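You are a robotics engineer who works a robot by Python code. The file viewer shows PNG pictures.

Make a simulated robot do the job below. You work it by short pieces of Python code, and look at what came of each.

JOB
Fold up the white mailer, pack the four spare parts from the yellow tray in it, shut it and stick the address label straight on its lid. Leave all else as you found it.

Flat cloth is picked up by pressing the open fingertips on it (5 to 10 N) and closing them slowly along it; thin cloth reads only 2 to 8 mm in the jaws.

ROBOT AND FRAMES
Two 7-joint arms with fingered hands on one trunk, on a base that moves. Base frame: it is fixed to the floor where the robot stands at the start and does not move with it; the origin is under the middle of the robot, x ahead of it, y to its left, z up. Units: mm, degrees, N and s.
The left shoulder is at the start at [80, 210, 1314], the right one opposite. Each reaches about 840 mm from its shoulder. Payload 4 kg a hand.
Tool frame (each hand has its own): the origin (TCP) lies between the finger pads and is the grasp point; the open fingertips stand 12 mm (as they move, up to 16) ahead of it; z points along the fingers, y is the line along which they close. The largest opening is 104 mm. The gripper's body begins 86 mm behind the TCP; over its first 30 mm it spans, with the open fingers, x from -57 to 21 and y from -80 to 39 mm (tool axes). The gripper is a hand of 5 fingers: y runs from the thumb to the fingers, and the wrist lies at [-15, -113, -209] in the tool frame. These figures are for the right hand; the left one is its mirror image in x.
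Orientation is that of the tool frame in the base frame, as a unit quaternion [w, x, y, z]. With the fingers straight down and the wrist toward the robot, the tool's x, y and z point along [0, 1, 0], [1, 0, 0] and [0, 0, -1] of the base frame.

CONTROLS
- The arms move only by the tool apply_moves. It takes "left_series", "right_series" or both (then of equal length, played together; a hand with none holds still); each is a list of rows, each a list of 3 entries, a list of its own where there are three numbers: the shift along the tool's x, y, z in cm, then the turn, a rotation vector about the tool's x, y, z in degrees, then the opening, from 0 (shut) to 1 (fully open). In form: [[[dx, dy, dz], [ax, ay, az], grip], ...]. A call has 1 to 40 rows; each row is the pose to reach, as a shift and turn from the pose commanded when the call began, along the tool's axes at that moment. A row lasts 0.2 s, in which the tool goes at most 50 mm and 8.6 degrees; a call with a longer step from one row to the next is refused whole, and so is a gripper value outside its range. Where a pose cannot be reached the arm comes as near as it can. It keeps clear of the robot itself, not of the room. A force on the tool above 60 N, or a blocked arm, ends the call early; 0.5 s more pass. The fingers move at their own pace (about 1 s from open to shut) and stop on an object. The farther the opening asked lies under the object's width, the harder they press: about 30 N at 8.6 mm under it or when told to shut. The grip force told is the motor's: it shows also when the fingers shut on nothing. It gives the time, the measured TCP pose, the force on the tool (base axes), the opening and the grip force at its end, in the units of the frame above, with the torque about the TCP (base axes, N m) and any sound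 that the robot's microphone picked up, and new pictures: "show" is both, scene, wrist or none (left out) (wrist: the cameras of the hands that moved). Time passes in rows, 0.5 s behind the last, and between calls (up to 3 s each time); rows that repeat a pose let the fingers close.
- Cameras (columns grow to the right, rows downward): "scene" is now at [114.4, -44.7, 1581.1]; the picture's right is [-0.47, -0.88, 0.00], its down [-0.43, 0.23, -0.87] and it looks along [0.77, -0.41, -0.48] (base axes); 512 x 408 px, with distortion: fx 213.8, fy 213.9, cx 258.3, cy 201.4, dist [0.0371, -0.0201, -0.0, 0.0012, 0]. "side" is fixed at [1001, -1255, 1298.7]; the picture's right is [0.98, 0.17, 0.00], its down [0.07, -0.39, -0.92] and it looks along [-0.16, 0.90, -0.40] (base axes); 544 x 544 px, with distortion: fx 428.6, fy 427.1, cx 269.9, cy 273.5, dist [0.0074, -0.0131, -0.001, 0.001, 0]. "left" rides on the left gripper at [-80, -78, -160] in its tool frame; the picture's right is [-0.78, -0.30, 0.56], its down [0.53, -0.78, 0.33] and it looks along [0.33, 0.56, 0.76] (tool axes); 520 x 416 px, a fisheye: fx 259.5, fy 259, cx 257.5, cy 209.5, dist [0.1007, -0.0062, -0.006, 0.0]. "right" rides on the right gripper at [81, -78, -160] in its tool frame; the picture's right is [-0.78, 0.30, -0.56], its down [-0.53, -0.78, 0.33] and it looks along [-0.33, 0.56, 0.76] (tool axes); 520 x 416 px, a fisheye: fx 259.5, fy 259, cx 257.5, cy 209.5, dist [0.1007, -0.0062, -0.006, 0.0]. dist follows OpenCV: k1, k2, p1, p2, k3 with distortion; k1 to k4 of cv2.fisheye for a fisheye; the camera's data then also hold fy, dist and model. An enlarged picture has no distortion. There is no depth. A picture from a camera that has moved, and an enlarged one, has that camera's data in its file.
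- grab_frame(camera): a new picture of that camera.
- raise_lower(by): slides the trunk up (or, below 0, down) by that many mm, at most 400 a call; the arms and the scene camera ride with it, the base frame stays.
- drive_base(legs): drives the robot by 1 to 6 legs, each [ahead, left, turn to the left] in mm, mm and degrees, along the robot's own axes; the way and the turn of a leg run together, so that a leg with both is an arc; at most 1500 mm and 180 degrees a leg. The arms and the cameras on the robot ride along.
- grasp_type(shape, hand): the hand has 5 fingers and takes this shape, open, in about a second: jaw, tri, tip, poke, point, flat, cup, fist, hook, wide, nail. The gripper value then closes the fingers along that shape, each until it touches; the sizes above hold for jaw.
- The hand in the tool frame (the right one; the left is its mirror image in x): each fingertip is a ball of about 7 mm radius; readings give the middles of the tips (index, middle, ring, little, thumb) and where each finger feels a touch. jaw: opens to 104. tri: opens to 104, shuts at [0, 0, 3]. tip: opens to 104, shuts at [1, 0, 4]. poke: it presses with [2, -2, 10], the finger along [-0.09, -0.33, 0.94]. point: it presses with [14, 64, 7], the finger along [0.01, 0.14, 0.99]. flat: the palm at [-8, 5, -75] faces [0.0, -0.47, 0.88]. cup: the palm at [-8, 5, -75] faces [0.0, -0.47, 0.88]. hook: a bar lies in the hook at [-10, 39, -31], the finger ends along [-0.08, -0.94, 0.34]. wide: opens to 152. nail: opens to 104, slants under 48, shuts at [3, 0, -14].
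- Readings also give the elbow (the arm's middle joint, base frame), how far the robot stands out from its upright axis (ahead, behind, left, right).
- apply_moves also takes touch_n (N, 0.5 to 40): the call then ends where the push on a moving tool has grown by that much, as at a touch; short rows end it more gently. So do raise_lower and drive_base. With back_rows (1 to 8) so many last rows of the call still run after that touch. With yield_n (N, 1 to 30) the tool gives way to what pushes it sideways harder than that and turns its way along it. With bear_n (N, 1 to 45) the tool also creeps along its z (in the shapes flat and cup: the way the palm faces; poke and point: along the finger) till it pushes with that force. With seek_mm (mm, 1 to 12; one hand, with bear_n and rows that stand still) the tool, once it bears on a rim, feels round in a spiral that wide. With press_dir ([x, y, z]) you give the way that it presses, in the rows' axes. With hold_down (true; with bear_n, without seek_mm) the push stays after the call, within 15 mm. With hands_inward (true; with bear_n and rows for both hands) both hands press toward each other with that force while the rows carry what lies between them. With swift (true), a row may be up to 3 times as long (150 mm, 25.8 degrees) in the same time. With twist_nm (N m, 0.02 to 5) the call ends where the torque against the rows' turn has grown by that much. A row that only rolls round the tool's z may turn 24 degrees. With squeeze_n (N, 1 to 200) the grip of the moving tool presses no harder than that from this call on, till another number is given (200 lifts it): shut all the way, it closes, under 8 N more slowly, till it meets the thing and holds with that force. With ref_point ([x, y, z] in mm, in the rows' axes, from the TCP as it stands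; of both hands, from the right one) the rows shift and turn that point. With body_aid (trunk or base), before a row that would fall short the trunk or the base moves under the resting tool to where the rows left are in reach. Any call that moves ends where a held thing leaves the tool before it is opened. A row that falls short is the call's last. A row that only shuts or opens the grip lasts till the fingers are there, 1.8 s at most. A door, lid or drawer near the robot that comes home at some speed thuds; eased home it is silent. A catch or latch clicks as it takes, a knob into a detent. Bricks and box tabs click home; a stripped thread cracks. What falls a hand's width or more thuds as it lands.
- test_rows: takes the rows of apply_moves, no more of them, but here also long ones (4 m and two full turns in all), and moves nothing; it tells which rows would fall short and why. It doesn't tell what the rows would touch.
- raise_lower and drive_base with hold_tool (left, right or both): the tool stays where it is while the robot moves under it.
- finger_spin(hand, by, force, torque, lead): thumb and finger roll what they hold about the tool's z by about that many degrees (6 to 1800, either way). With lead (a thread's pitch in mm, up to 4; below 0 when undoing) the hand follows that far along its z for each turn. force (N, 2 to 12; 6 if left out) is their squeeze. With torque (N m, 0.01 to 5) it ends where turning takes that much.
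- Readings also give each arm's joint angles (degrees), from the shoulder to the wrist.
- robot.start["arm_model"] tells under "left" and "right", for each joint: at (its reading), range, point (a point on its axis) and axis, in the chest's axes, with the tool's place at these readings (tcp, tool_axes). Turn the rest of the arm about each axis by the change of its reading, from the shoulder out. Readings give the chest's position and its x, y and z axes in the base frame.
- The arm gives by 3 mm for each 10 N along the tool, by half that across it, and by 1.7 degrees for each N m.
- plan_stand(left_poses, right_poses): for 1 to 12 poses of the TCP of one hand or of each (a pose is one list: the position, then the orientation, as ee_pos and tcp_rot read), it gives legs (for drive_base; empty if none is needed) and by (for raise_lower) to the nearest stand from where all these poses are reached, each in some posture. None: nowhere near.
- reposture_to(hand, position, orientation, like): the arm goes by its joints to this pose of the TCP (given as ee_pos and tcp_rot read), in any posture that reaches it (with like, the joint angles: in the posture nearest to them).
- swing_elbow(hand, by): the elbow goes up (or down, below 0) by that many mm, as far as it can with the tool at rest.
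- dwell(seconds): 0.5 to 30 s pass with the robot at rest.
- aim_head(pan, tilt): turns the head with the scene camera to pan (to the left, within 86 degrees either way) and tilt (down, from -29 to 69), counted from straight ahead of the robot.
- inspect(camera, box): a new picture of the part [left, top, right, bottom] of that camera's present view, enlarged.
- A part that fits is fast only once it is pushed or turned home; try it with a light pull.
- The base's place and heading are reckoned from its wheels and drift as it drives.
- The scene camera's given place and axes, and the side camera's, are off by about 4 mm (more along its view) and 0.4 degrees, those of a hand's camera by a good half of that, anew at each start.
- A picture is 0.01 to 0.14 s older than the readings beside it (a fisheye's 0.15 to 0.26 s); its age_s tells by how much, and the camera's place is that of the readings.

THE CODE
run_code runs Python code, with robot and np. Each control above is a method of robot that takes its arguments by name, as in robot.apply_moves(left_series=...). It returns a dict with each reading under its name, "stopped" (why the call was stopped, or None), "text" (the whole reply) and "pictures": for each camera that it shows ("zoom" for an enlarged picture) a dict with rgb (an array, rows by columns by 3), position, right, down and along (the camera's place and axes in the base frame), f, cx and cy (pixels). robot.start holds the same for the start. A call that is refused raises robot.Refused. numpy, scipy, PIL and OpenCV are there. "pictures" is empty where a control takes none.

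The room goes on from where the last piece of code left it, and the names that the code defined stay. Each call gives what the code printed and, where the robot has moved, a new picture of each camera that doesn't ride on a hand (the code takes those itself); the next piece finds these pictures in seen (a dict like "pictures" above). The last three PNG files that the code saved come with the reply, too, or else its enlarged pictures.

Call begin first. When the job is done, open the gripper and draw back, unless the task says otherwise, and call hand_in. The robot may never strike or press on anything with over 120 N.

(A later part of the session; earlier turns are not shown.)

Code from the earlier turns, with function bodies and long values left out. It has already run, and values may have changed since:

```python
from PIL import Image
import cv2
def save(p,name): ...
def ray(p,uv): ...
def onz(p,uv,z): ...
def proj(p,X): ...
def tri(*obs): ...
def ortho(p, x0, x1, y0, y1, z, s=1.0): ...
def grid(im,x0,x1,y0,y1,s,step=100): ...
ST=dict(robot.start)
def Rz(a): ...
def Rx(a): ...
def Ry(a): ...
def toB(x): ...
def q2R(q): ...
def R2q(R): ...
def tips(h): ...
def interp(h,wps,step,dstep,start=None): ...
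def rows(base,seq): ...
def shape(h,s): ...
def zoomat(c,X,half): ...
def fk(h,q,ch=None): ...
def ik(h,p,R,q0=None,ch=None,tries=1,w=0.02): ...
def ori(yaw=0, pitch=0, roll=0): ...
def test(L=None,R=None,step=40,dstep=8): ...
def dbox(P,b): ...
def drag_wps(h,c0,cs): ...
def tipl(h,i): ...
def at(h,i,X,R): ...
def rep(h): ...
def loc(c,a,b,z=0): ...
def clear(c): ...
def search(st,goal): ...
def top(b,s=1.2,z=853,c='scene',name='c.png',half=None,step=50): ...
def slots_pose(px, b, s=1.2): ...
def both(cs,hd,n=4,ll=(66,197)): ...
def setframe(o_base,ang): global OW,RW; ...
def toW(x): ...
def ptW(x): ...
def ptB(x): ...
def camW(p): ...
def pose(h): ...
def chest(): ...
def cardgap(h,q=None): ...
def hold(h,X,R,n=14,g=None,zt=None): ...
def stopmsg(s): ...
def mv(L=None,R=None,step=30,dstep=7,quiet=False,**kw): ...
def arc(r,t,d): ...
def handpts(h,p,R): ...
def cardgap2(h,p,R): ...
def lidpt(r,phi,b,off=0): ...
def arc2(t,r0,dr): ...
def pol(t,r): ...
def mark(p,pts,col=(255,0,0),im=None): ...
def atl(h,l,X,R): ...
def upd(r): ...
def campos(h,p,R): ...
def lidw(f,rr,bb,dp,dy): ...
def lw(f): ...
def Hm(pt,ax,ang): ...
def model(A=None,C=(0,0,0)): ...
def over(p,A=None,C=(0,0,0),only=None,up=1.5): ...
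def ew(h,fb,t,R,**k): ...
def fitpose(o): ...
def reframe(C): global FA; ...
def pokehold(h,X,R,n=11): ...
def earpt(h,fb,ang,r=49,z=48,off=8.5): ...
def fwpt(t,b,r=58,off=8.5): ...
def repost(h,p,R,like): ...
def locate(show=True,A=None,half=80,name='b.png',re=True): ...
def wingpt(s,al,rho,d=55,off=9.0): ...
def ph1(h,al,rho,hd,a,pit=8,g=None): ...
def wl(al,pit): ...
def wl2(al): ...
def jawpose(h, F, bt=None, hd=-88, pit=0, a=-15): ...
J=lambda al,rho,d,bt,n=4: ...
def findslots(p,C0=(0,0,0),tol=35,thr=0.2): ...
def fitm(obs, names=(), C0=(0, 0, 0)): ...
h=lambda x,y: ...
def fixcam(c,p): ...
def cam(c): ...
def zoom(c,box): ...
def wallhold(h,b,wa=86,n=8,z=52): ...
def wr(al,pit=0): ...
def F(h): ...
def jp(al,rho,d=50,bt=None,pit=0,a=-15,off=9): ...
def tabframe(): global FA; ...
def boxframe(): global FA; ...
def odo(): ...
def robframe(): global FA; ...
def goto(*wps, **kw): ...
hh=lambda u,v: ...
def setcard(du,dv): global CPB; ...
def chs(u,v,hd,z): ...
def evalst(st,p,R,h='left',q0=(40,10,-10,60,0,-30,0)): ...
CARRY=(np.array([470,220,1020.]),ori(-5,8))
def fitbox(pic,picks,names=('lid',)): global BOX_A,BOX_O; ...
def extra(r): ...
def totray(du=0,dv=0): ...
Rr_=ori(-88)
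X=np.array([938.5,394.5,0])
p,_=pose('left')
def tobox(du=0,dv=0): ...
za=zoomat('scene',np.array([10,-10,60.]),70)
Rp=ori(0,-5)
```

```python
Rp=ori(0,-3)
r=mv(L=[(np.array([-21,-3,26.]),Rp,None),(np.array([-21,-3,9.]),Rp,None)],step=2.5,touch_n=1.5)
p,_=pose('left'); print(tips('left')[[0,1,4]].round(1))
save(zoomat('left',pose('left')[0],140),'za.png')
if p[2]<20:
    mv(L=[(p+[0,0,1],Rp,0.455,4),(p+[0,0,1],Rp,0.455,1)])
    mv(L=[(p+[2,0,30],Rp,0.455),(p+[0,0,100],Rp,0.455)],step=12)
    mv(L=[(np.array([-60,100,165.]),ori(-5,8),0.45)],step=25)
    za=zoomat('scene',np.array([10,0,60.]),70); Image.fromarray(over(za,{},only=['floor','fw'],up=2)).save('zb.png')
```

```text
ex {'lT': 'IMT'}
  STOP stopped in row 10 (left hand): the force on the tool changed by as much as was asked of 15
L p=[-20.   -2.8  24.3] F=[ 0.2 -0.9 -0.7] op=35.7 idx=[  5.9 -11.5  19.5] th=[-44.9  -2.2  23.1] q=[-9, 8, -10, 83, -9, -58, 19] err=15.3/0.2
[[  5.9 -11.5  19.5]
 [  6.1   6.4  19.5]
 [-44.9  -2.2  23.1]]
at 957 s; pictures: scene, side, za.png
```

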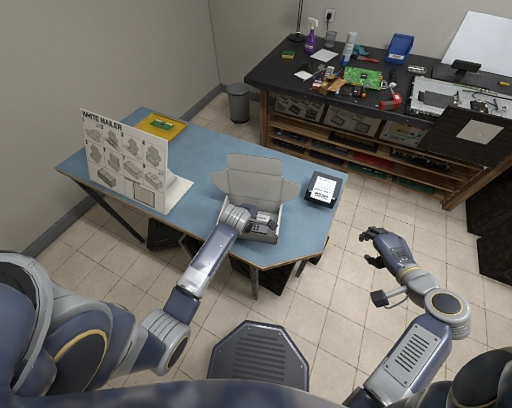

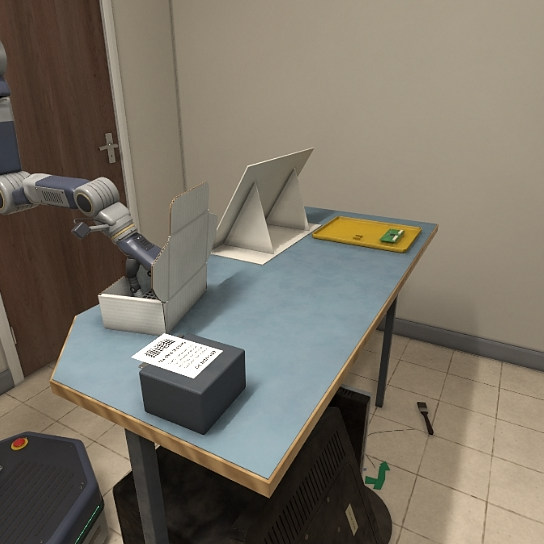

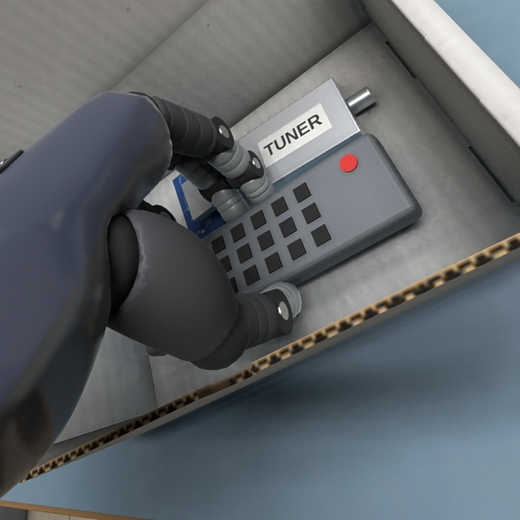

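```python
Rp=ori(0,-4)
mv(L=[(np.array([-24.5,2,26.]),Rp,None)],step=2.5,touch_n=2)
r=mv(L=[(np.array([-24.5,2,9.]),Rp,None)],step=2,touch_n=2)
p,_=pose('left'); print(tips('left')[[0,1,4]].round(1))
if p[2]<19:
    mv(L=[(np.array([-17,-2,p[2]+2]),Rp,None)],step=2,touch_n=2.5)
    p,_=pose('left')
    mv(L=[(p,Rp,0.455,4),(p,Rp,0.455,1)])
    mv(L=[(p+[2,0,30],Rp,0.455),(p+[0,0,100],Rp,0.455)],step=12)
    mv(L=[(np.array([-60,100,165.]),ori(-5,8),0.45)],step=25)
    za=zoomat('scene',np.array([10,0,60.]),70); Image.fromarray(over(za,{},only=['floor','fw'],up=2)).save('zb.png')
else: save(zoomat('left',pose('left')[0],140),'za.png')
```

```text
ex {'lT': 'IMT'}
L p=[-25.1   2.7  25.4] F=[-0.9  0.3  0.1] op=35.7 idx=[ 0.8 -5.9 20.4] th=[-50.    3.3  24.4] q=[-8, 7, -9, 85, -8, -59, 17] err=1.1/0.6
  ex {'lT': 'IMT'}
  STOP stopped in row 7 (left hand): the force on the tool changed by as much as was asked of 9
L p=[-24.3   1.9  16.3] F=[-0.6  0.4  0.8] op=35.8 idx=[ 1.6 -6.6 11.1] th=[-49.2   2.3  15.5] q=[-8, 7, -9, 83, -9, -58, 18] err=7.3/0.3
[[  1.6  -6.6  11.1]
 [  1.8  11.1  10. ]
 [-49.2   2.3  15.5]]
  ex {'lT': 'IMT'}
L p=[-18.6  -2.4  18.4] F=[-0.4  1.4 -0.1] op=35.8 idx=[  7.3 -10.9  13.1] th=[-43.6  -2.1  17.7] q=[-8, 9, -10, 81, -8, -59, 18] err=1.7/0.5
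L p=[-18.8  -2.7  18.8] F=[-0.7 -0.5  0.6] op=47.6 idx=[ 11.  -11.5  12.2] th=[-51.2  -2.   17.9] q=[-8, 9, -10, 82, -8, -58, 18] err=0.5/0.5
L p=[-17.2  -2.8 116.9] F=[0.9 1.  0.6] op=47.1 idx=[ 12.1 -12.  110.9] th=[-49.5  -2.4 116.1] q=[-9, 14, -10, 96, -7, -77, 16] err=2.1/0.3
L p=[-61.2 101.8 166.3] F=[ 0.2  0.3 -0.1] op=47.1 idx=[-32.3  89.8 166.5] th=[-92.5 105.1 158.8] q=[5, -2, 1, 116, 10, -71, -13] err=2.5/0.3
at 967 s; pictures: scene, side, zb.png
```

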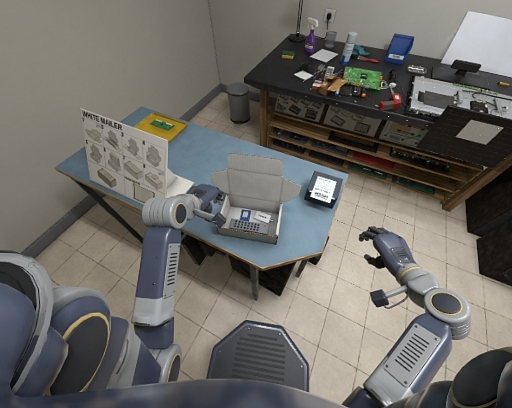

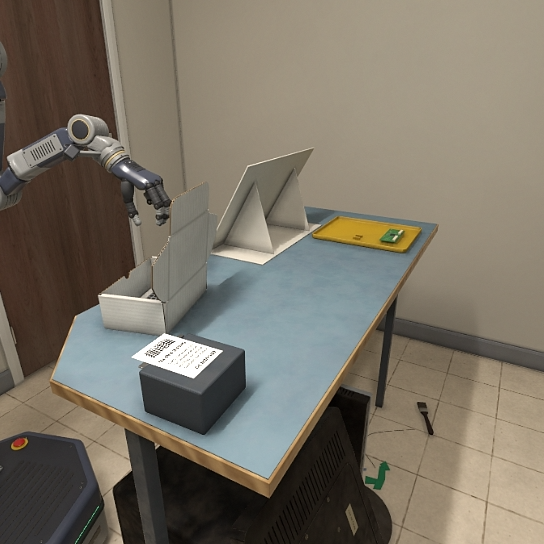

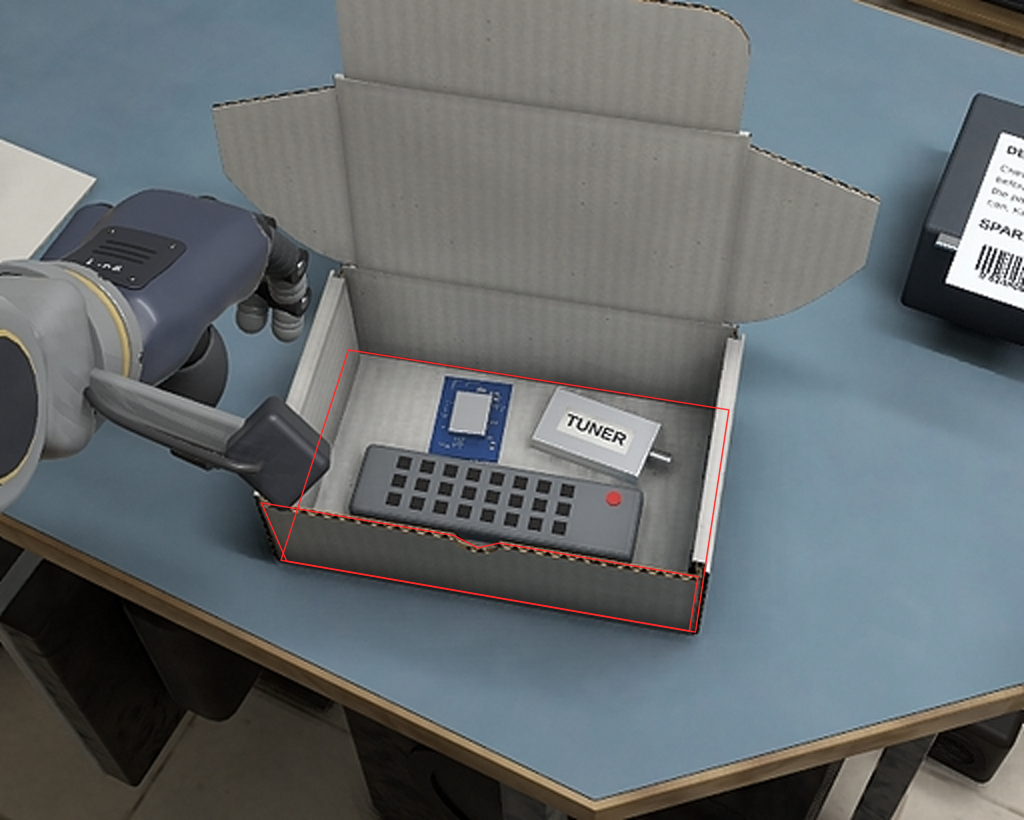

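```python
totray(-12,-35)
Z2=zoomat('scene',np.array([1000,410,860.]),50)
im=grid(ortho(Z2,790,1180,260,580,863,2.6),790,1180,260,580,2.6,50); save(im,'c.png')
```

```text
drive [ 78.1 748.7 -20.7] None None [515.0, 270.0, 303.0, 380.0]
drive [296.9 698.3 -45.3] None None [544.0, 270.0, 406.0, 381.0]
L p=[870.7 589.4 965.8] F=[0.4 0.1 0.2] op=47.1 idx=[882.7 560.5 965.9] th=[850.8 613.9 958.4] q=[18, 12, 13, 105, 23, -79, -33] [353, 267, 203]
at 986 s; pictures: scene, side, c.png
```

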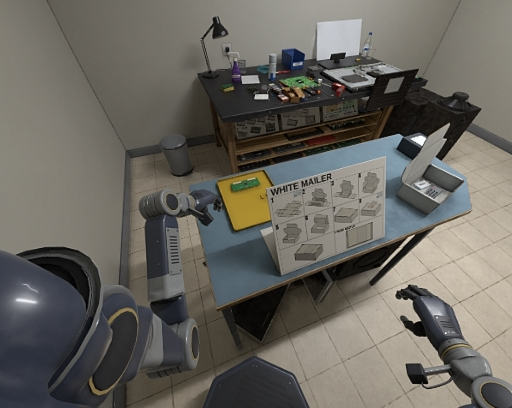

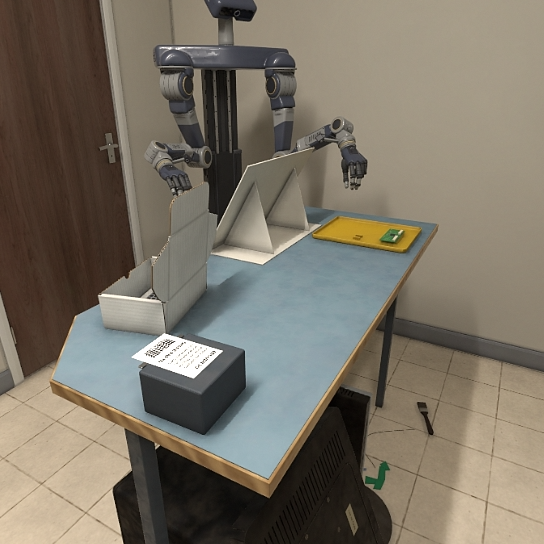

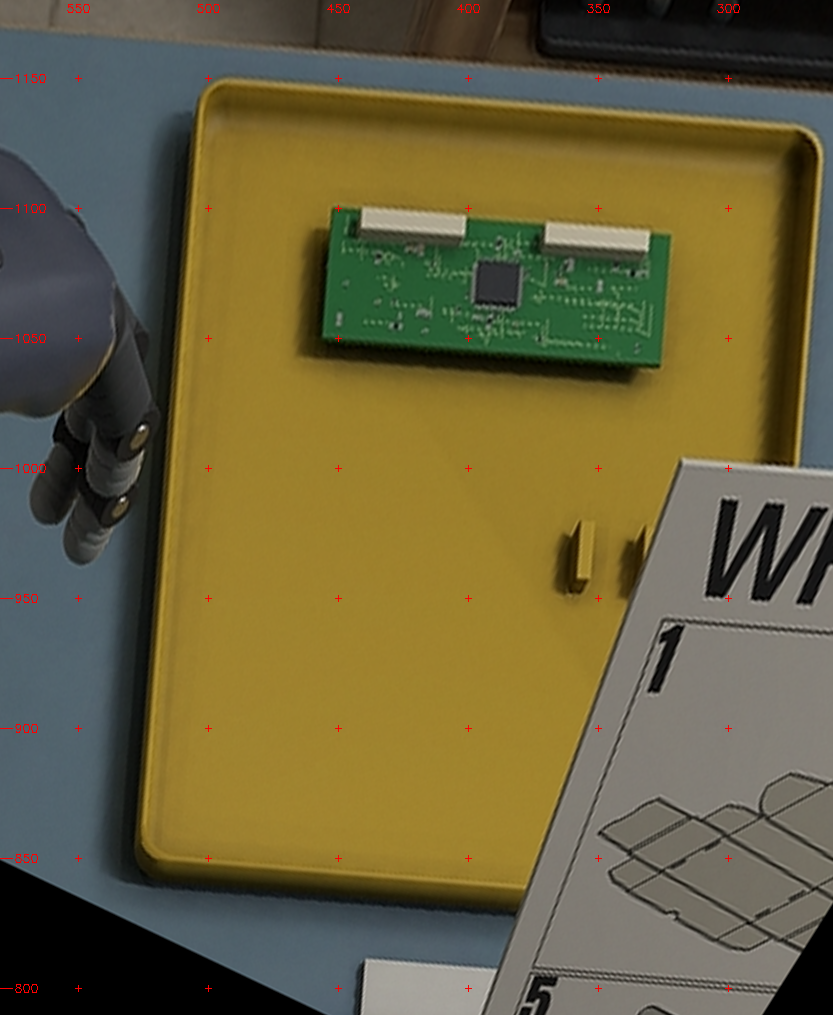

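```python
setcard(3,-61)
Rg=ori(-4.5); X=np.array([1069.5,389.5,0])
q_now=ST['left_joint angles']
for st in [(300,640,-50,1304),(305,640,-55,1280),(310,620,-45,1280),(305,650,-50,1260)]:
    print(st); 
    for z in(863,930): print('   ',evalst(st,X+[0,0,z],Rg,q0=q_now))
print(onz(cam('scene'),np.array([240,350.]),0).round(), odo())
```

```text
(300, 640, -50, 1304)
    {'e': np.float64(0.0), 'gap': 80, 'reach': 518, 'mar': 52, 'elb': [693.0, 555.0, 1052.0], 'q': [14, 37, 9, 54, -23, -57, 29]}
    {'e': np.float64(0.0), 'gap': 69, 'reach': 491, 'mar': 47, 'elb': [701.0, 548.0, 1059.0], 'q': [13, 39, 9, 63, -21, -68, 25]}
(305, 640, -55, 1280)
    {'e': np.float64(0.0), 'gap': 73, 'reach': 492, 'mar': 54, 'elb': [688.0, 537.0, 1021.0], 'q': [18, 34, 13, 62, -21, -61, 23]}
    {'e': np.float64(0.0), 'gap': 64, 'reach': 468, 'mar': 43, 'elb': [701.0, 528.0, 1031.0], 'q': [18, 38, 12, 70, -20, -72, 20]}
(310, 620, -45, 1280)
    {'e': np.float64(0.0), 'gap': 88, 'reach': 503, 'mar': 53, 'elb': [699.0, 559.0, 1027.0], 'q': [8, 36, 8, 59, -22, -62, 29]}
    {'e': np.float64(0.0), 'gap': 78, 'reach': 479, 'mar': 43, 'elb': [711.0, 551.0, 1037.0], 'q': [8, 40, 8, 67, -21, -72, 25]}
(305, 650, -50, 1260)
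    {'e': np.float64(0.0), 'gap': 91, 'reach': 500, 'mar': 51, 'elb': [701.0, 558.0, 1012.0], 'q': [12, 38, 9, 60, -22, -64, 28]}
    {'e': np.float64(0.0), 'gap': 81, 'reach': 479, 'mar': 40, 'elb': [715.0, 549.0, 1025.0], 'q': [12, 42, 8, 67, -21, -75, 25]}
[625. 656.   0.] [296.8 698.6 -45.3]
at 986 s; pictures: none, as the robot has not moved
```

```python
for st in [(297,698,-45.3,1304),(297,698,-45.3,1260),(310,690,-45,1260),(310,675,-42,1260)]:
    print(st); 
    for z in(863,930): print('   ',evalst(st,X+[0,0,z],Rg,q0=q_now))
```

```text
(297, 698, -45.3, 1304)
    {'e': np.float64(0.0), 'gap': 104, 'reach': 563, 'mar': 32, 'elb': [725.0, 602.0, 1092.0], 'q': [7, 49, -1, 34, -24, -53, 44]}
    {'e': np.float64(0.0), 'gap': 96, 'reach': 539, 'mar': 43, 'elb': [724.0, 597.0, 1094.0], 'q': [6, 50, 1, 45, -23, -64, 38]}
(297, 698, -45.3, 1260)
    {'e': np.float64(0.0), 'gap': 111, 'reach': 546, 'mar': 40, 'elb': [723.0, 600.0, 1048.0], 'q': [6, 49, 1, 42, -23, -61, 40]}
    {'e': np.float64(0.0), 'gap': 98, 'reach': 527, 'mar': 44, 'elb': [730.0, 592.0, 1059.0], 'q': [6, 52, 2, 50, -22, -71, 35]}
(310, 690, -45, 1260)
    {'e': np.float64(0.0), 'gap': 112, 'reach': 533, 'mar': 46, 'elb': [723.0, 598.0, 1036.0], 'q': [5, 45, 2, 48, -24, -63, 39]}
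    {'e': np.float64(0.0), 'gap': 99, 'reach': 513, 'mar': 42, 'elb': [732.0, 589.0, 1047.0], 'q': [5, 49, 3, 55, -23, -73, 34]}
(310, 675, -42, 1260)
    {'e': np.float64(0.0), 'gap': 112, 'reach': 534, 'mar': 45, 'elb': [723.0, 598.0, 1037.0], 'q': [2, 46, 2, 47, -23, -63, 39]}
    {'e': np.float64(0.0), 'gap': 99, 'reach': 514, 'mar': 42, 'elb': [732.0, 590.0, 1048.0], 'q': [2, 49, 2, 55, -22, -73, 34]}
at 986 s; pictures: none, as the robot has not moved
```

```python
upd(robot.raise_lower(by=-30))
for w in [(np.array([960,530,915.]),ori(-35,4),0.62),(np.array([1030,450,905.]),ori(-18,2),0.62),(X+[0,0,900],Rg,0.62)]:
    mv(L=[w],step=20); g=cardgap('left'); print(g)
    if min(g)<90: break
Z3=zoomat('left',X+[0,0,863],110)
im=grid(ortho(Z3,1010,1130,300,480,863,5),1010,1130,300,480,5,10); save(im,'c.png'); save(Z3,'za.png')
```

```text
L p=[960.3 529.4 915. ] F=[-0.1  0.3 -0.4] op=63.2 idx=[987.9 499.2 914. ] th=[928.4 551.9 908.3] q=[12, 28, 11, 81, 4, -68, -14] err=0.7/0.4
[296, 203, 201]
L p=[1029.7  450.1  904.1] F=[-0.2 -0.5  0.2] op=63.3 idx=[1064.9  429.5  901.5] th=[992.2 462.2 899. ] q=[7, 48, 9, 48, -17, -58, 16] err=1.0/0.1
[229, 134, 160]
  ex {'left hand out of reach, approached as far as the arm can': 'row 4 (row 4: joint 4 at its end (1 is at the shoulder); short by 10.0 mm and 2.0 degrees)'}
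L p=[1065.1  398.   900.6] F=[-0.2 -0.3 -0.4] op=63.3 idx=[1103.7  385.2  896.9] th=[1025.8  402.1  896.6] q=[6, 72, 5, 4, -31, -46, 46] err=9.6/1.7
[189, 105, 178]
at 991 s; pictures: scene, side, c.png, za.png
```

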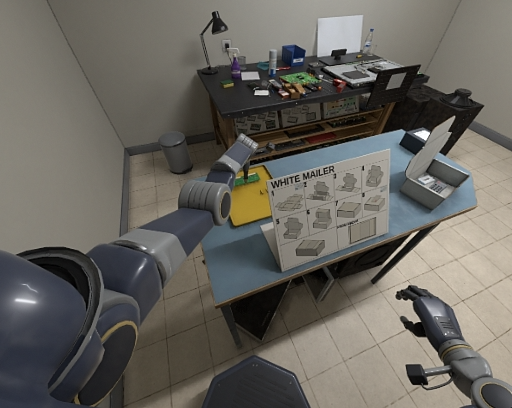

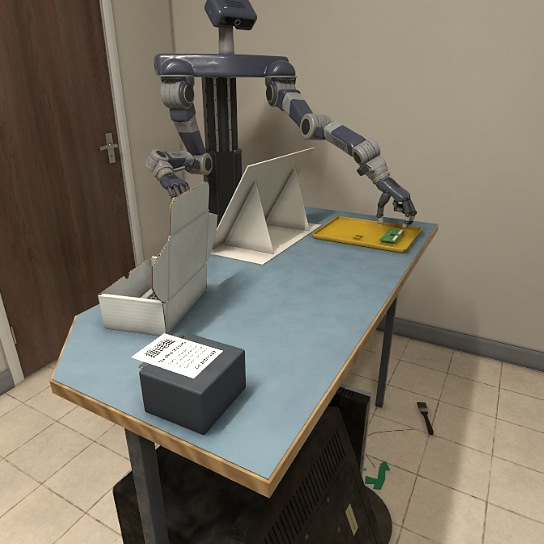

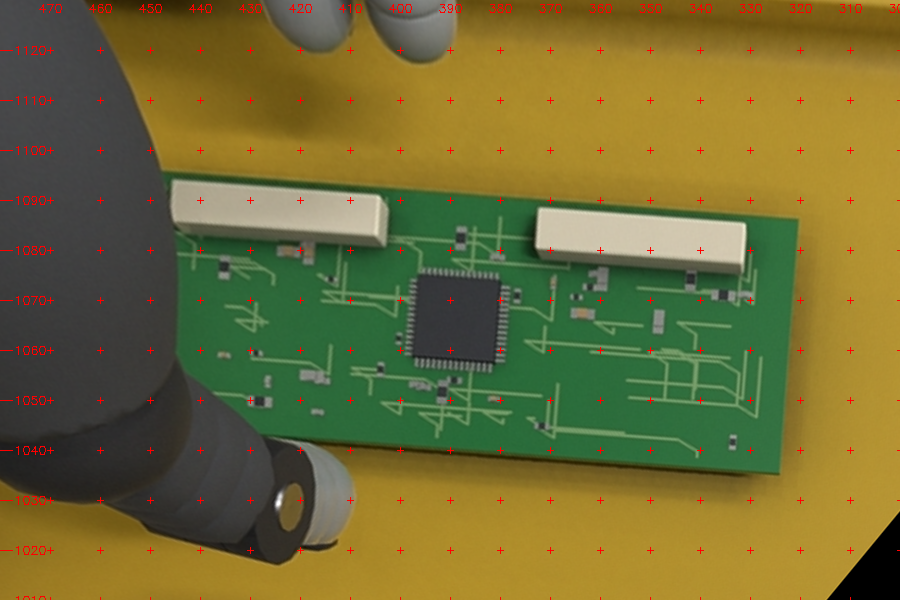

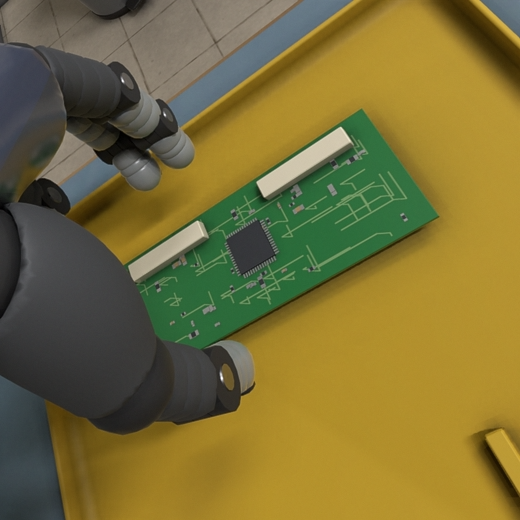

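```python
print(ptW(ST['chest position']).round(),odo())
def chs(u,v,hd,z): return (np.array([u,v,z]),Rz(hd))
X=np.array([1066.5,388.5,0]); Rg=ori(-4.2); q_now=[7,48,9,48,-17,-58,16]
for st in [(297,698,-45.3,1274),(315,660,-48,1240),(315,650,-52,1250),(320,670,-52,1230),(315,630,-45,1240)]:
    print(st); 
    for z in(863,905): print('   ',evalst(st,X+[0,0,z],Rg,q0=q_now))
upd(robot.aim_head(pan=25,tilt=69)); pA=cam('scene')
Image.fromarray(cv2.resize(np.ascontiguousarray(pA['rgb']),None,fx=2,fy=2,interpolation=cv2.INTER_CUBIC)).save('za.png')
```

```text
[ 299.  696. 1276.] [296.8 698.6 -45.3]
(297, 698, -45.3, 1274)
    {'e': np.float64(20.6), 'gap': 101, 'reach': 598, 'mar': 3, 'elb': [710.0, 620.0, 1142.0], 'q': [6, 68, -1, 5, -29, -42, 53]}
    {'e': np.float64(10.9), 'gap': 100, 'reach': 598, 'mar': 3, 'elb': [716.0, 613.0, 1162.0], 'q': [5, 72, 0, 5, -28, -47, 49]}
(315, 660, -48, 1240)
    {'e': np.float64(0.0), 'gap': 97, 'reach': 569, 'mar': 28, 'elb': [710.0, 587.0, 1064.0], 'q': [9, 58, 7, 30, -28, -57, 39]}
    {'e': np.float64(0.0), 'gap': 88, 'reach': 558, 'mar': 34, 'elb': [711.0, 583.0, 1069.0], 'q': [8, 59, 8, 36, -27, -64, 35]}
(315, 650, -52, 1250)
    {'e': np.float64(0.0), 'gap': 91, 'reach': 554, 'mar': 36, 'elb': [702.0, 574.0, 1052.0], 'q': [13, 52, 9, 38, -28, -58, 35]}
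    {'e': np.float64(0.0), 'gap': 82, 'reach': 542, 'mar': 42, 'elb': [704.0, 569.0, 1057.0], 'q': [12, 54, 10, 44, -27, -65, 32]}
(320, 670, -52, 1230)
    {'e': np.float64(0.0), 'gap': 99, 'reach': 556, 'mar': 35, 'elb': [710.0, 584.0, 1042.0], 'q': [11, 55, 9, 37, -28, -61, 36]}
    {'e': np.float64(0.0), 'gap': 90, 'reach': 545, 'mar': 40, 'elb': [712.0, 578.0, 1049.0], 'q': [11, 57, 9, 42, -27, -67, 33]}
(315, 630, -45, 1240)
    {'e': np.float64(0.0), 'gap': 92, 'reach': 562, 'mar': 32, 'elb': [704.0, 577.0, 1054.0], 'q': [7, 56, 7, 34, -27, -58, 36]}
    {'e': np.float64(0.0), 'gap': 84, 'reach': 551, 'mar': 38, 'elb': [706.0, 572.0, 1060.0], 'q': [6, 57, 8, 40, -26, -64, 32]}
at 992 s; pictures: scene, side, za.png
```

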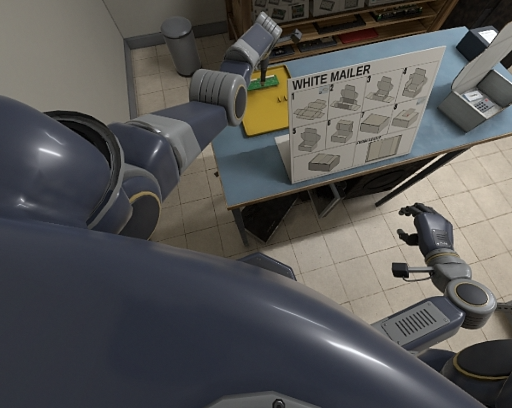

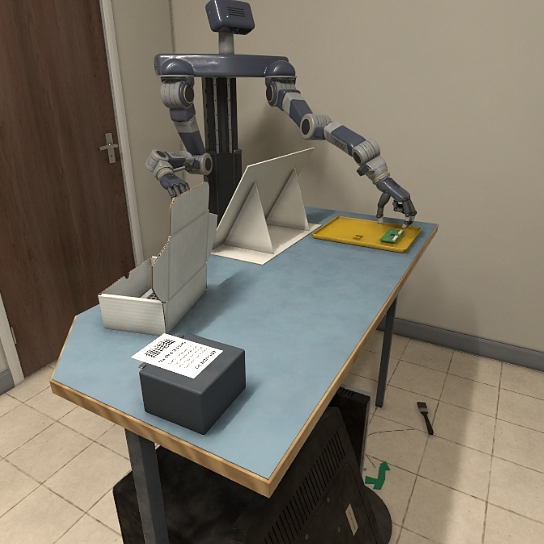

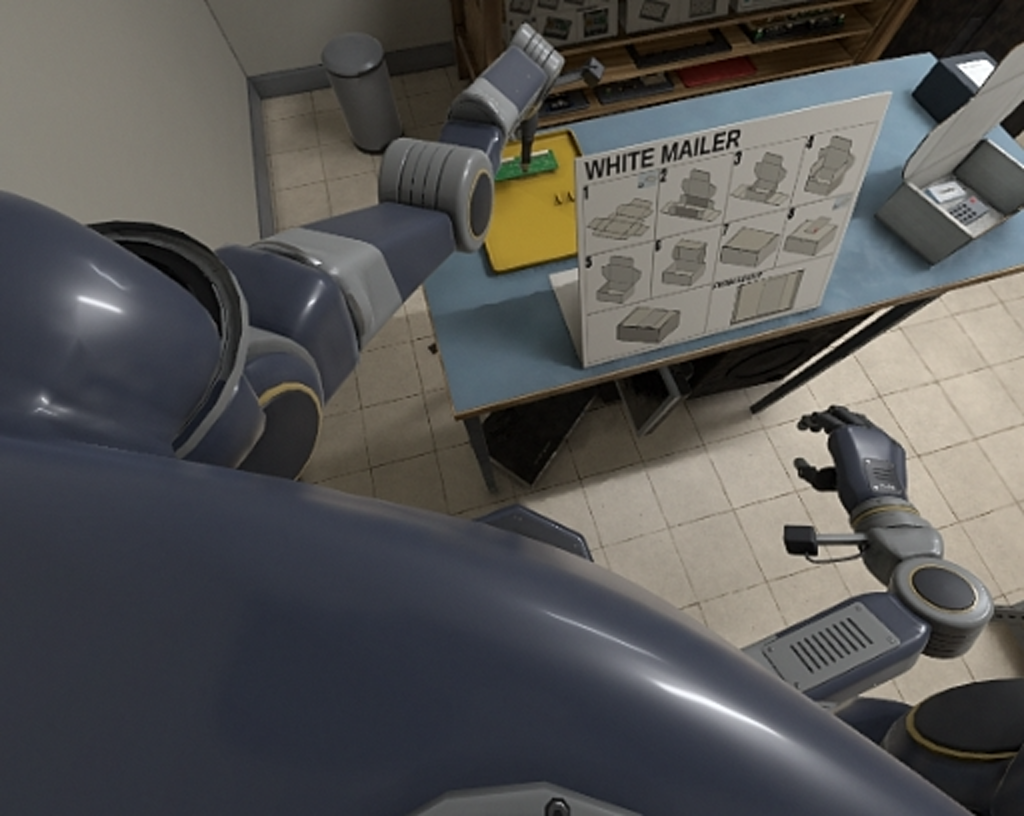

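```python
for nm,uv,z in(('leg',(492,490),0),('thing',(531,487),0),('tabcorner',(456,414),850),('card',(575,158),1118)): print(nm,onz(pA,np.array(uv)/2,z).round())
mv(L=[(np.array([1040,440,905.]),ori(-12,2),0.62)],step=20,quiet=True)
r=goto((312,665,-50),hold_tool='left')
upd(robot.raise_lower(by=-35,hold_tool='left'))
print(rep('left'),cardgap('left'),ptW(ST['chest position']).round())
upd(robot.aim_head(pan=22,tilt=48))
```

```text
leg [644. 650.   0.]
thing [607. 520.   0.]
tabcorner [625. 669. 850.]
card [ 778.  436. 1118.]
drive [312.2 665.1 -50. ] None None [695.0, 270.0, 474.0, 380.0]
L p=[1040.2  440.5  906.1] F=[ 0.2 -0.3 -0.8] op=63.3 idx=[1077.5  423.9  903.8] th=[1001.7  448.4  900.7] q=[11, 44, 11, 63, -19, -68, 18] [182, 119, 157] [ 315.  664. 1242.]
at 998 s; pictures: scene, side
```

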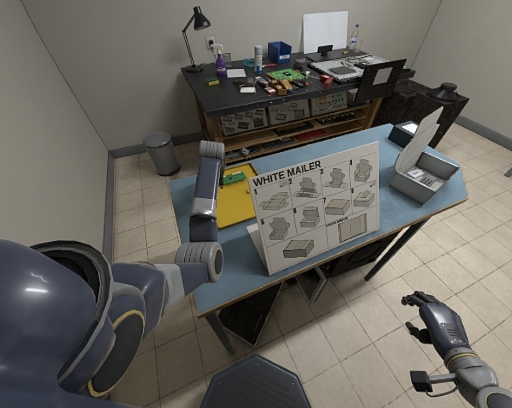

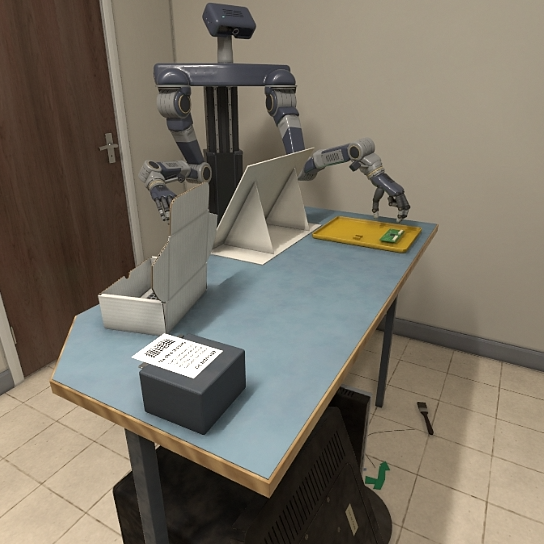

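```python
mv(L=[(X+[0,0,892],Rg,0.62)],step=12); print(cardgap('left'))
Z3=zoomat('left',X+[0,0,863],110)
im=grid(ortho(Z3,1010,1130,300,480,863,5),1010,1130,300,480,5,10); save(im,'c.png')
save(zoomat('side',np.array([1075,450,870.]),25),'zs.png'); print(tips('left').round(1))
```

```text
L p=[1067.4  389.7  891.9] F=[-1.   0.1  0.1] op=63.3 idx=[1106.5  378.3  887.8] th=[1028.   392.4  888.3] q=[10, 57, 10, 37, -28, -63, 35] err=1.5/0.4
[147, 90, 182]
[[1106.5  378.3  887.8]
 [1106.5  394.8  887.7]
 [1062.7  415.1  948. ]
 [1060.6  425.8  953.8]
 [1028.   392.4  888.3]]
at 1000 s; pictures: scene, side, c.png, zs.png
```

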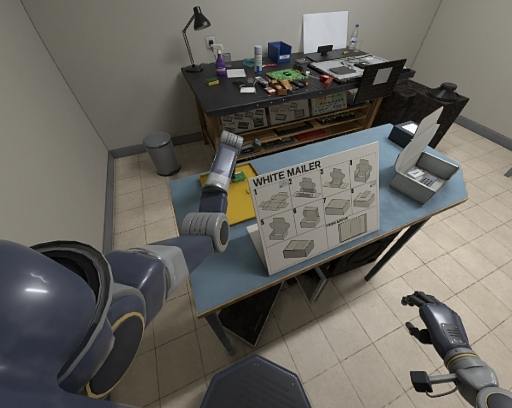

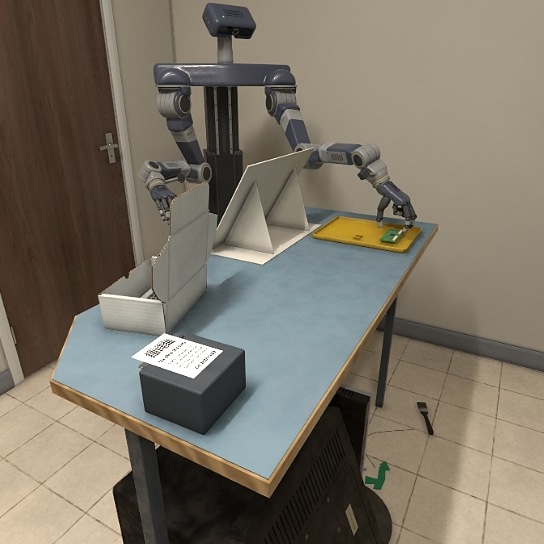

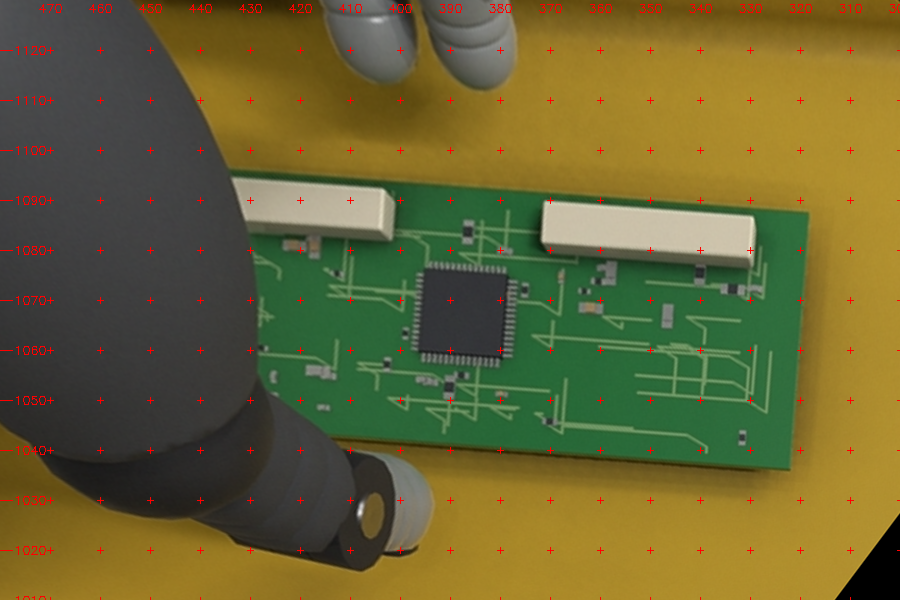

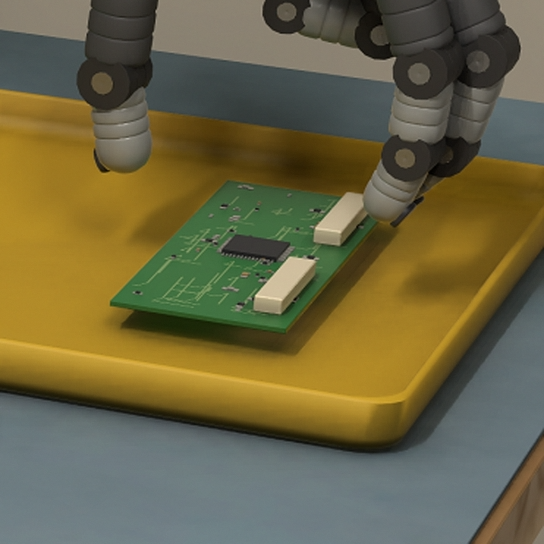

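```python
X=np.array([1066.8,388.0,0])
r=mv(L=[(X+[0,0,875],Rg,0.62),(X+[0,0,858],Rg,0.62)],step=3,touch_n=1.5)
p,_=pose('left'); print(tips('left')[[0,1,4]].round(1))
mv(L=[(p,Rg,0.48,3),(p,Rg,0.3,2),(p,Rg,0.3,2)],squeeze_n=11); print(ST['left_gripper_force'],tips('left')[[0,1,4]].round(1))
Za=zoomat('side',np.array([1075,450,870.]),25)
mv(L=[(p+[0,0,18],Rg,None)],step=5); print(cardgap('left'))
Zb=zoomat('side',np.array([1075,450,870.]),25)
Image.fromarray(np.hstack([Za['rgb'],Zb['rgb']])).save('zs.png')
save(zoomat('left',pose('left')[0],110),'za.png')
```

```text
STOP stopped in row 12 (left hand): the force on the tool changed by as much as was asked of 12
L p=[1066.3  386.5  865.1] F=[ 0.4 -1.5  0.6] op=63.9 idx=[1105.4  375.   861.3] th=[1026.9  389.3  861.2] q=[10, 56, 9, 34, -29, -58, 37] err=7.3/0.2
[[1105.4  375.   861.3]
 [1106.5  392.2  860.9]
 [1026.9  389.3  861.2]]
  ex {'lT': 'IMT'}
L p=[1066.2  386.7  865.3] F=[0.2 0.2 0. ] op=45.4 idx=[1096.3  375.1  862. ] th=[1037.5  389.4  861.9] q=[10, 56, 9, 34, -29, -58, 37] err=0.3/0.2
11.0 [[1096.3  375.1  862. ]
 [1098.3  392.3  861.4]
 [1037.5  389.4  861.9]]
  ex {'lT': 'IMT'}
L p=[1065.4  387.1  883.5] F=[ 0.   0.  -0.3] op=45.5 idx=[1095.4  375.6  880.1] th=[1036.6  389.7  880.3] q=[10, 57, 10, 36, -28, -61, 35] err=1.2/0.5
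[148, 92, 182]
at 1006 s; pictures: scene, side, zs.png, za.png
```

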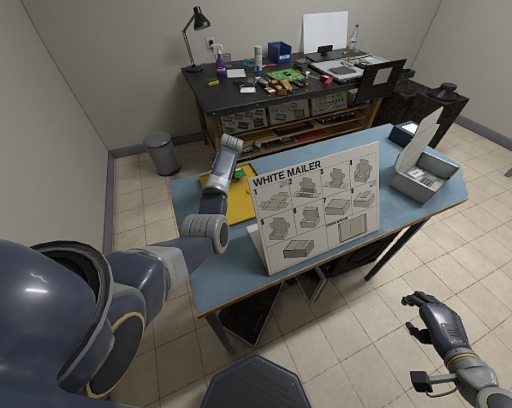

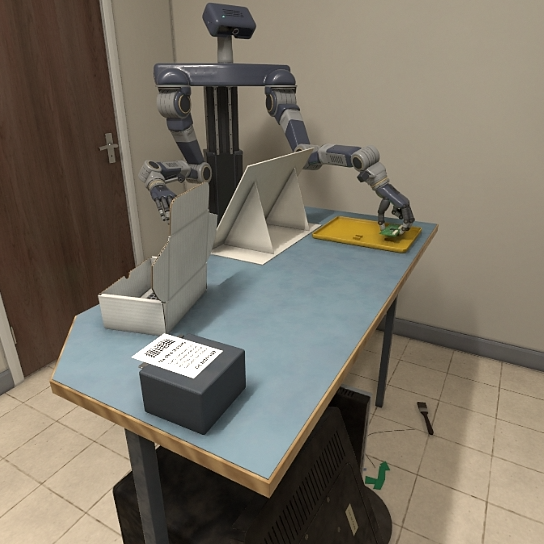

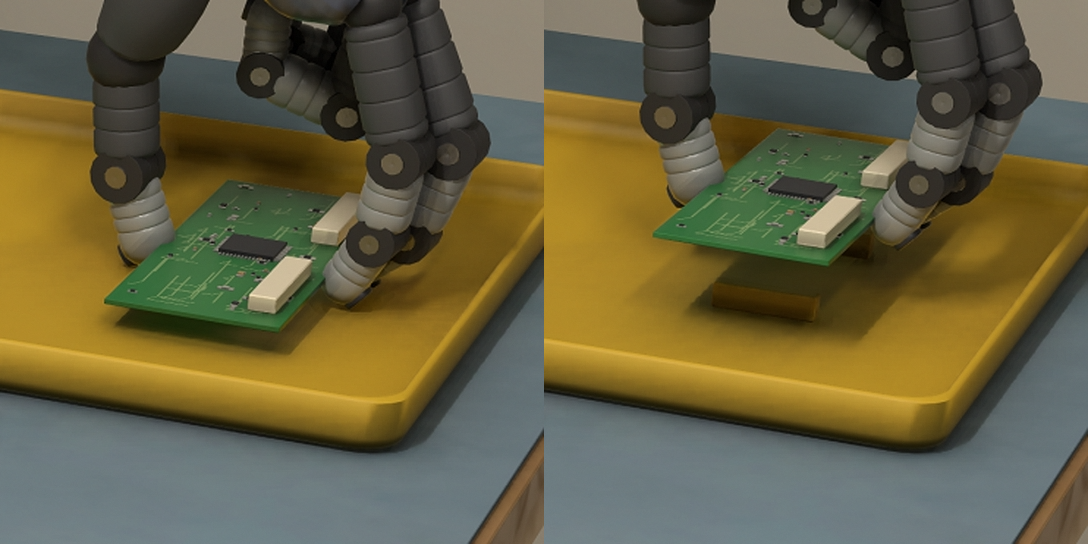

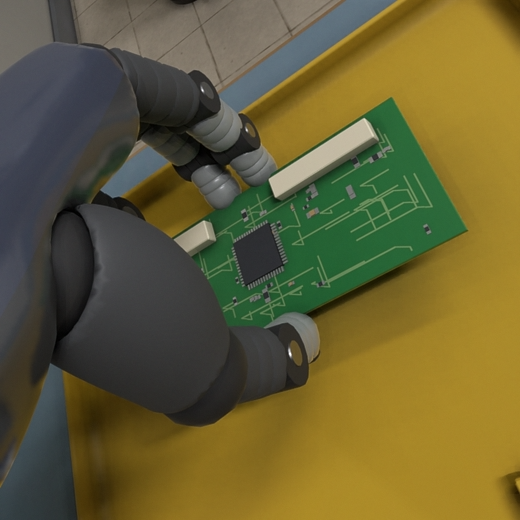

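```python
for w in [(np.array([1045,440,905.]),ori(-12,0),None),(np.array([985,520,915.]),ori(-30,2),None),(np.array([920,575,915.]),ori(-45,3),None)]:
    mv(L=[w],step=15,quiet=True); print(cardgap('left'),cardgap2('left',*pose('left')),ST['left_opening'])
upd(robot.raise_lower(by=62))
Za=zoomat('left',pose('left')[0],110)
upd(robot.dwell(seconds=8))
Zb=zoomat('left',pose('left')[0],110)
Image.fromarray(np.hstack([Za['rgb'],Zb['rgb']])).save('za.png'); print(rep('left'))
```

```text
[177, 122, 169] 182.0 45.5
[234, 185, 194] 105.0 45.5
[273, 245, 231] 133.0 45.6
L p=[922.5 573.8 977.6] F=[-0.5  0.8 -0.4] op=45.4 idx=[938.4 545.5 975.1] th=[902.  594.5 973.9] q=[24, 19, 17, 102, 17, -87, -33]
at 1021 s; pictures: scene, side, za.png
```

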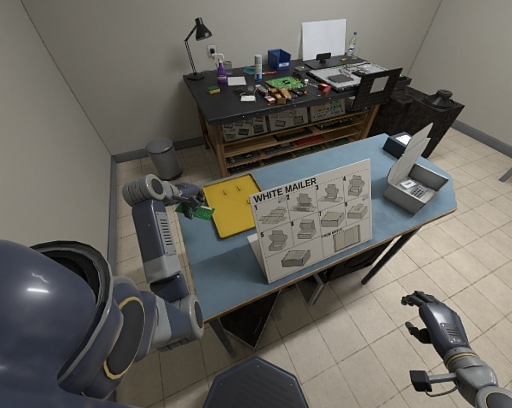

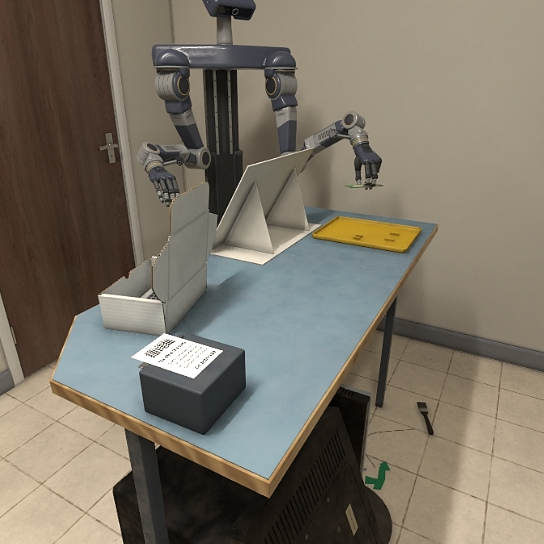

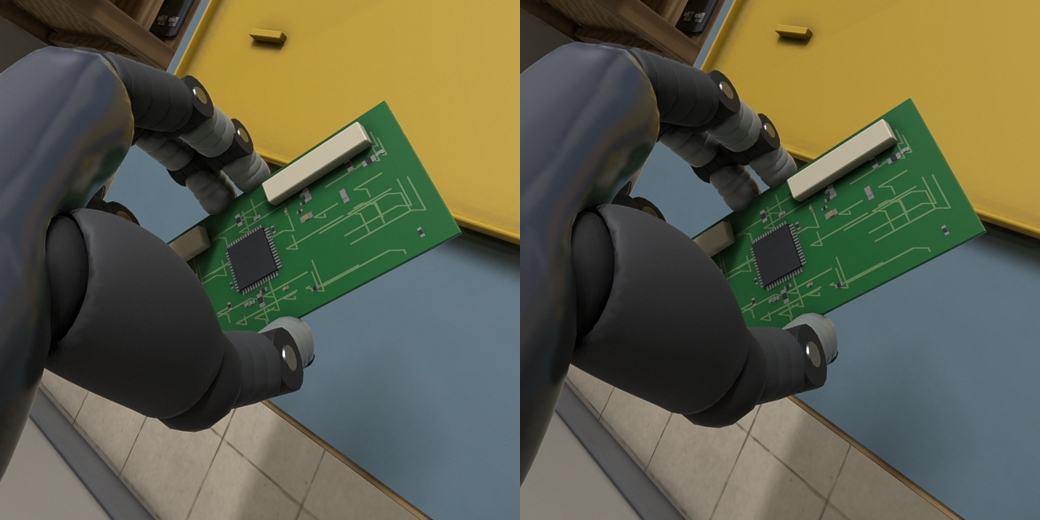

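```python
o=odo(); goto((285,700,-50))
tobox(-28,-55)
za=zoomat('scene',np.array([10,-10,60.]),70)
Image.fromarray(over(za,{},only=['floor'],up=2)).save('zb.png')
```

```text
drive [286.1 699.9 -50.2] None None [524.0, 270.0, 472.0, 379.0]
drive [173.9 734.1  -9.3] None None [524.0, 270.0, 472.0, 379.0]
  ex {'lT': 'IMT'}
L p=[ 469.5  218.2 1020.1] F=[-0.5  0.4  0.2] op=44.2 idx=[ 499.9  206.2 1020.1] th=[ 440.9  221.1 1013.9] q=[5, 2, 3, 114, 10, -72, -13] err=1.9/0.3
[534.0, 270.0, 288.0, 380.0]
drive [ 161.  -508.1   14.8] None None [534.0, 270.0, 289.0, 380.0]
drive [ 232.7 -507.5   14.9] None None [535.0, 270.0, 288.0, 380.0]
L p=[-51.4 123.8 169.3] F=[ 0.4  0.3 -1.1] op=44.4 idx=[-20.5 114.3 168.4] th=[-80.1 125.3 163.1] q=[5, 2, 3, 114, 10, -72, -13]
at 1042 s; pictures: scene, side, zb.png
```

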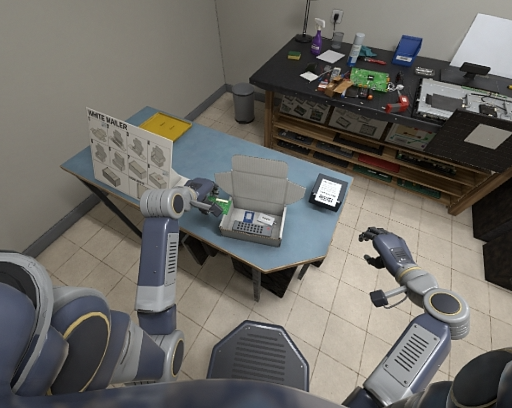

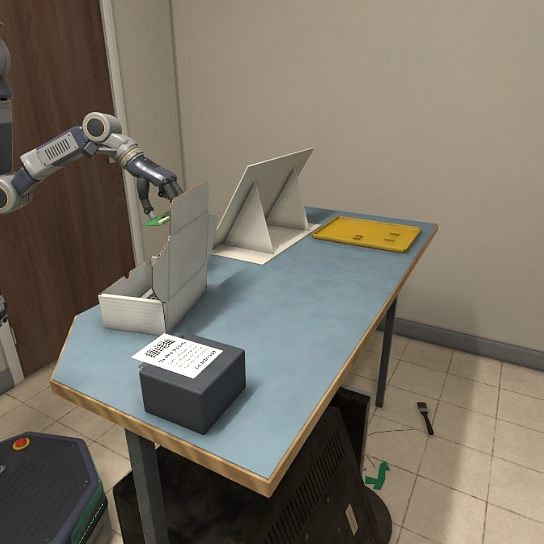

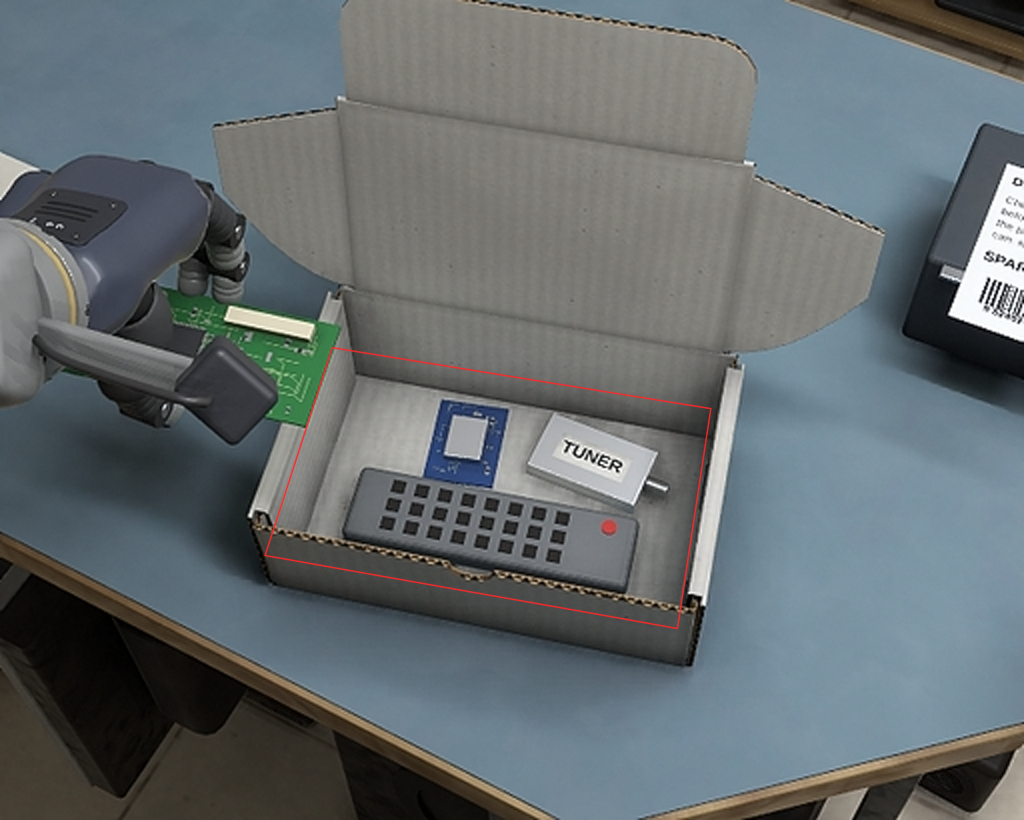

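```python
fitbox(za,dict(dl=(213,126),dr=(884,232),ll=(338,97),lr=(755,163),fr=(692,664),fl=(271,583),notch=(472,576),bl=(355,374)))
Rp=ori(0,4)
mv(L=[(np.array([-25,40,135.]),ori(0,6),None),(np.array([0,-3,105.]),Rp,None)],step=15)
r=mv(L=[(np.array([10,-3,50.]),Rp,None)],step=5,touch_n=1.2)
if not r['stopped']: r=mv(L=[(np.array([13,-3,34.]),Rp,None)],step=2,touch_n=1.0)
p,_=pose('left'); print(tips('left')[[0,1,4]].round(1))
save(zoomat('left',pose('left')[0],140),'za.png')
```

```text
C [-15.4 -10.2  -0.9] {'lid': np.float64(-4.8)} res 3.2
  ex {'lT': 'IMT'}
L p=[ -0.3  -2.8 105.4] F=[-0.5  0.  -0.2] op=44.1 idx=[ 31.5 -12.7 103.4] th=[-29.2  -2.1 100.4] q=[-11, 9, -10, 95, -11, -65, 19] err=0.6/0.4
  ex {'lT': 'IMT'}
L p=[ 9.  -2.2 49.2] F=[ 0.5 -0.6  0. ] op=44.3 idx=[ 40.2 -11.5  46.7] th=[-19.6  -1.6  44.3] q=[-10, 9, -10, 85, -12, -55, 21] err=1.5/0.4
  ex {'lT': 'IMT'}
  STOP stopped in row 7 (left hand): the force on the tool changed by as much as was asked of 8
L p=[11.2 -3.7 40.5] F=[-0.8  0.5  0.1] op=44.3 idx=[ 42.5 -13.   38.4] th=[-17.4  -3.1  35.3] q=[-10, 8, -10, 83, -12, -52, 22] err=6.8/0.4
[[ 42.5 -13.   38.4]
 [ 42.5   5.6  38.4]
 [-17.4  -3.1  35.3]]
at 1050 s; pictures: scene, side, zb.png, za.png
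```

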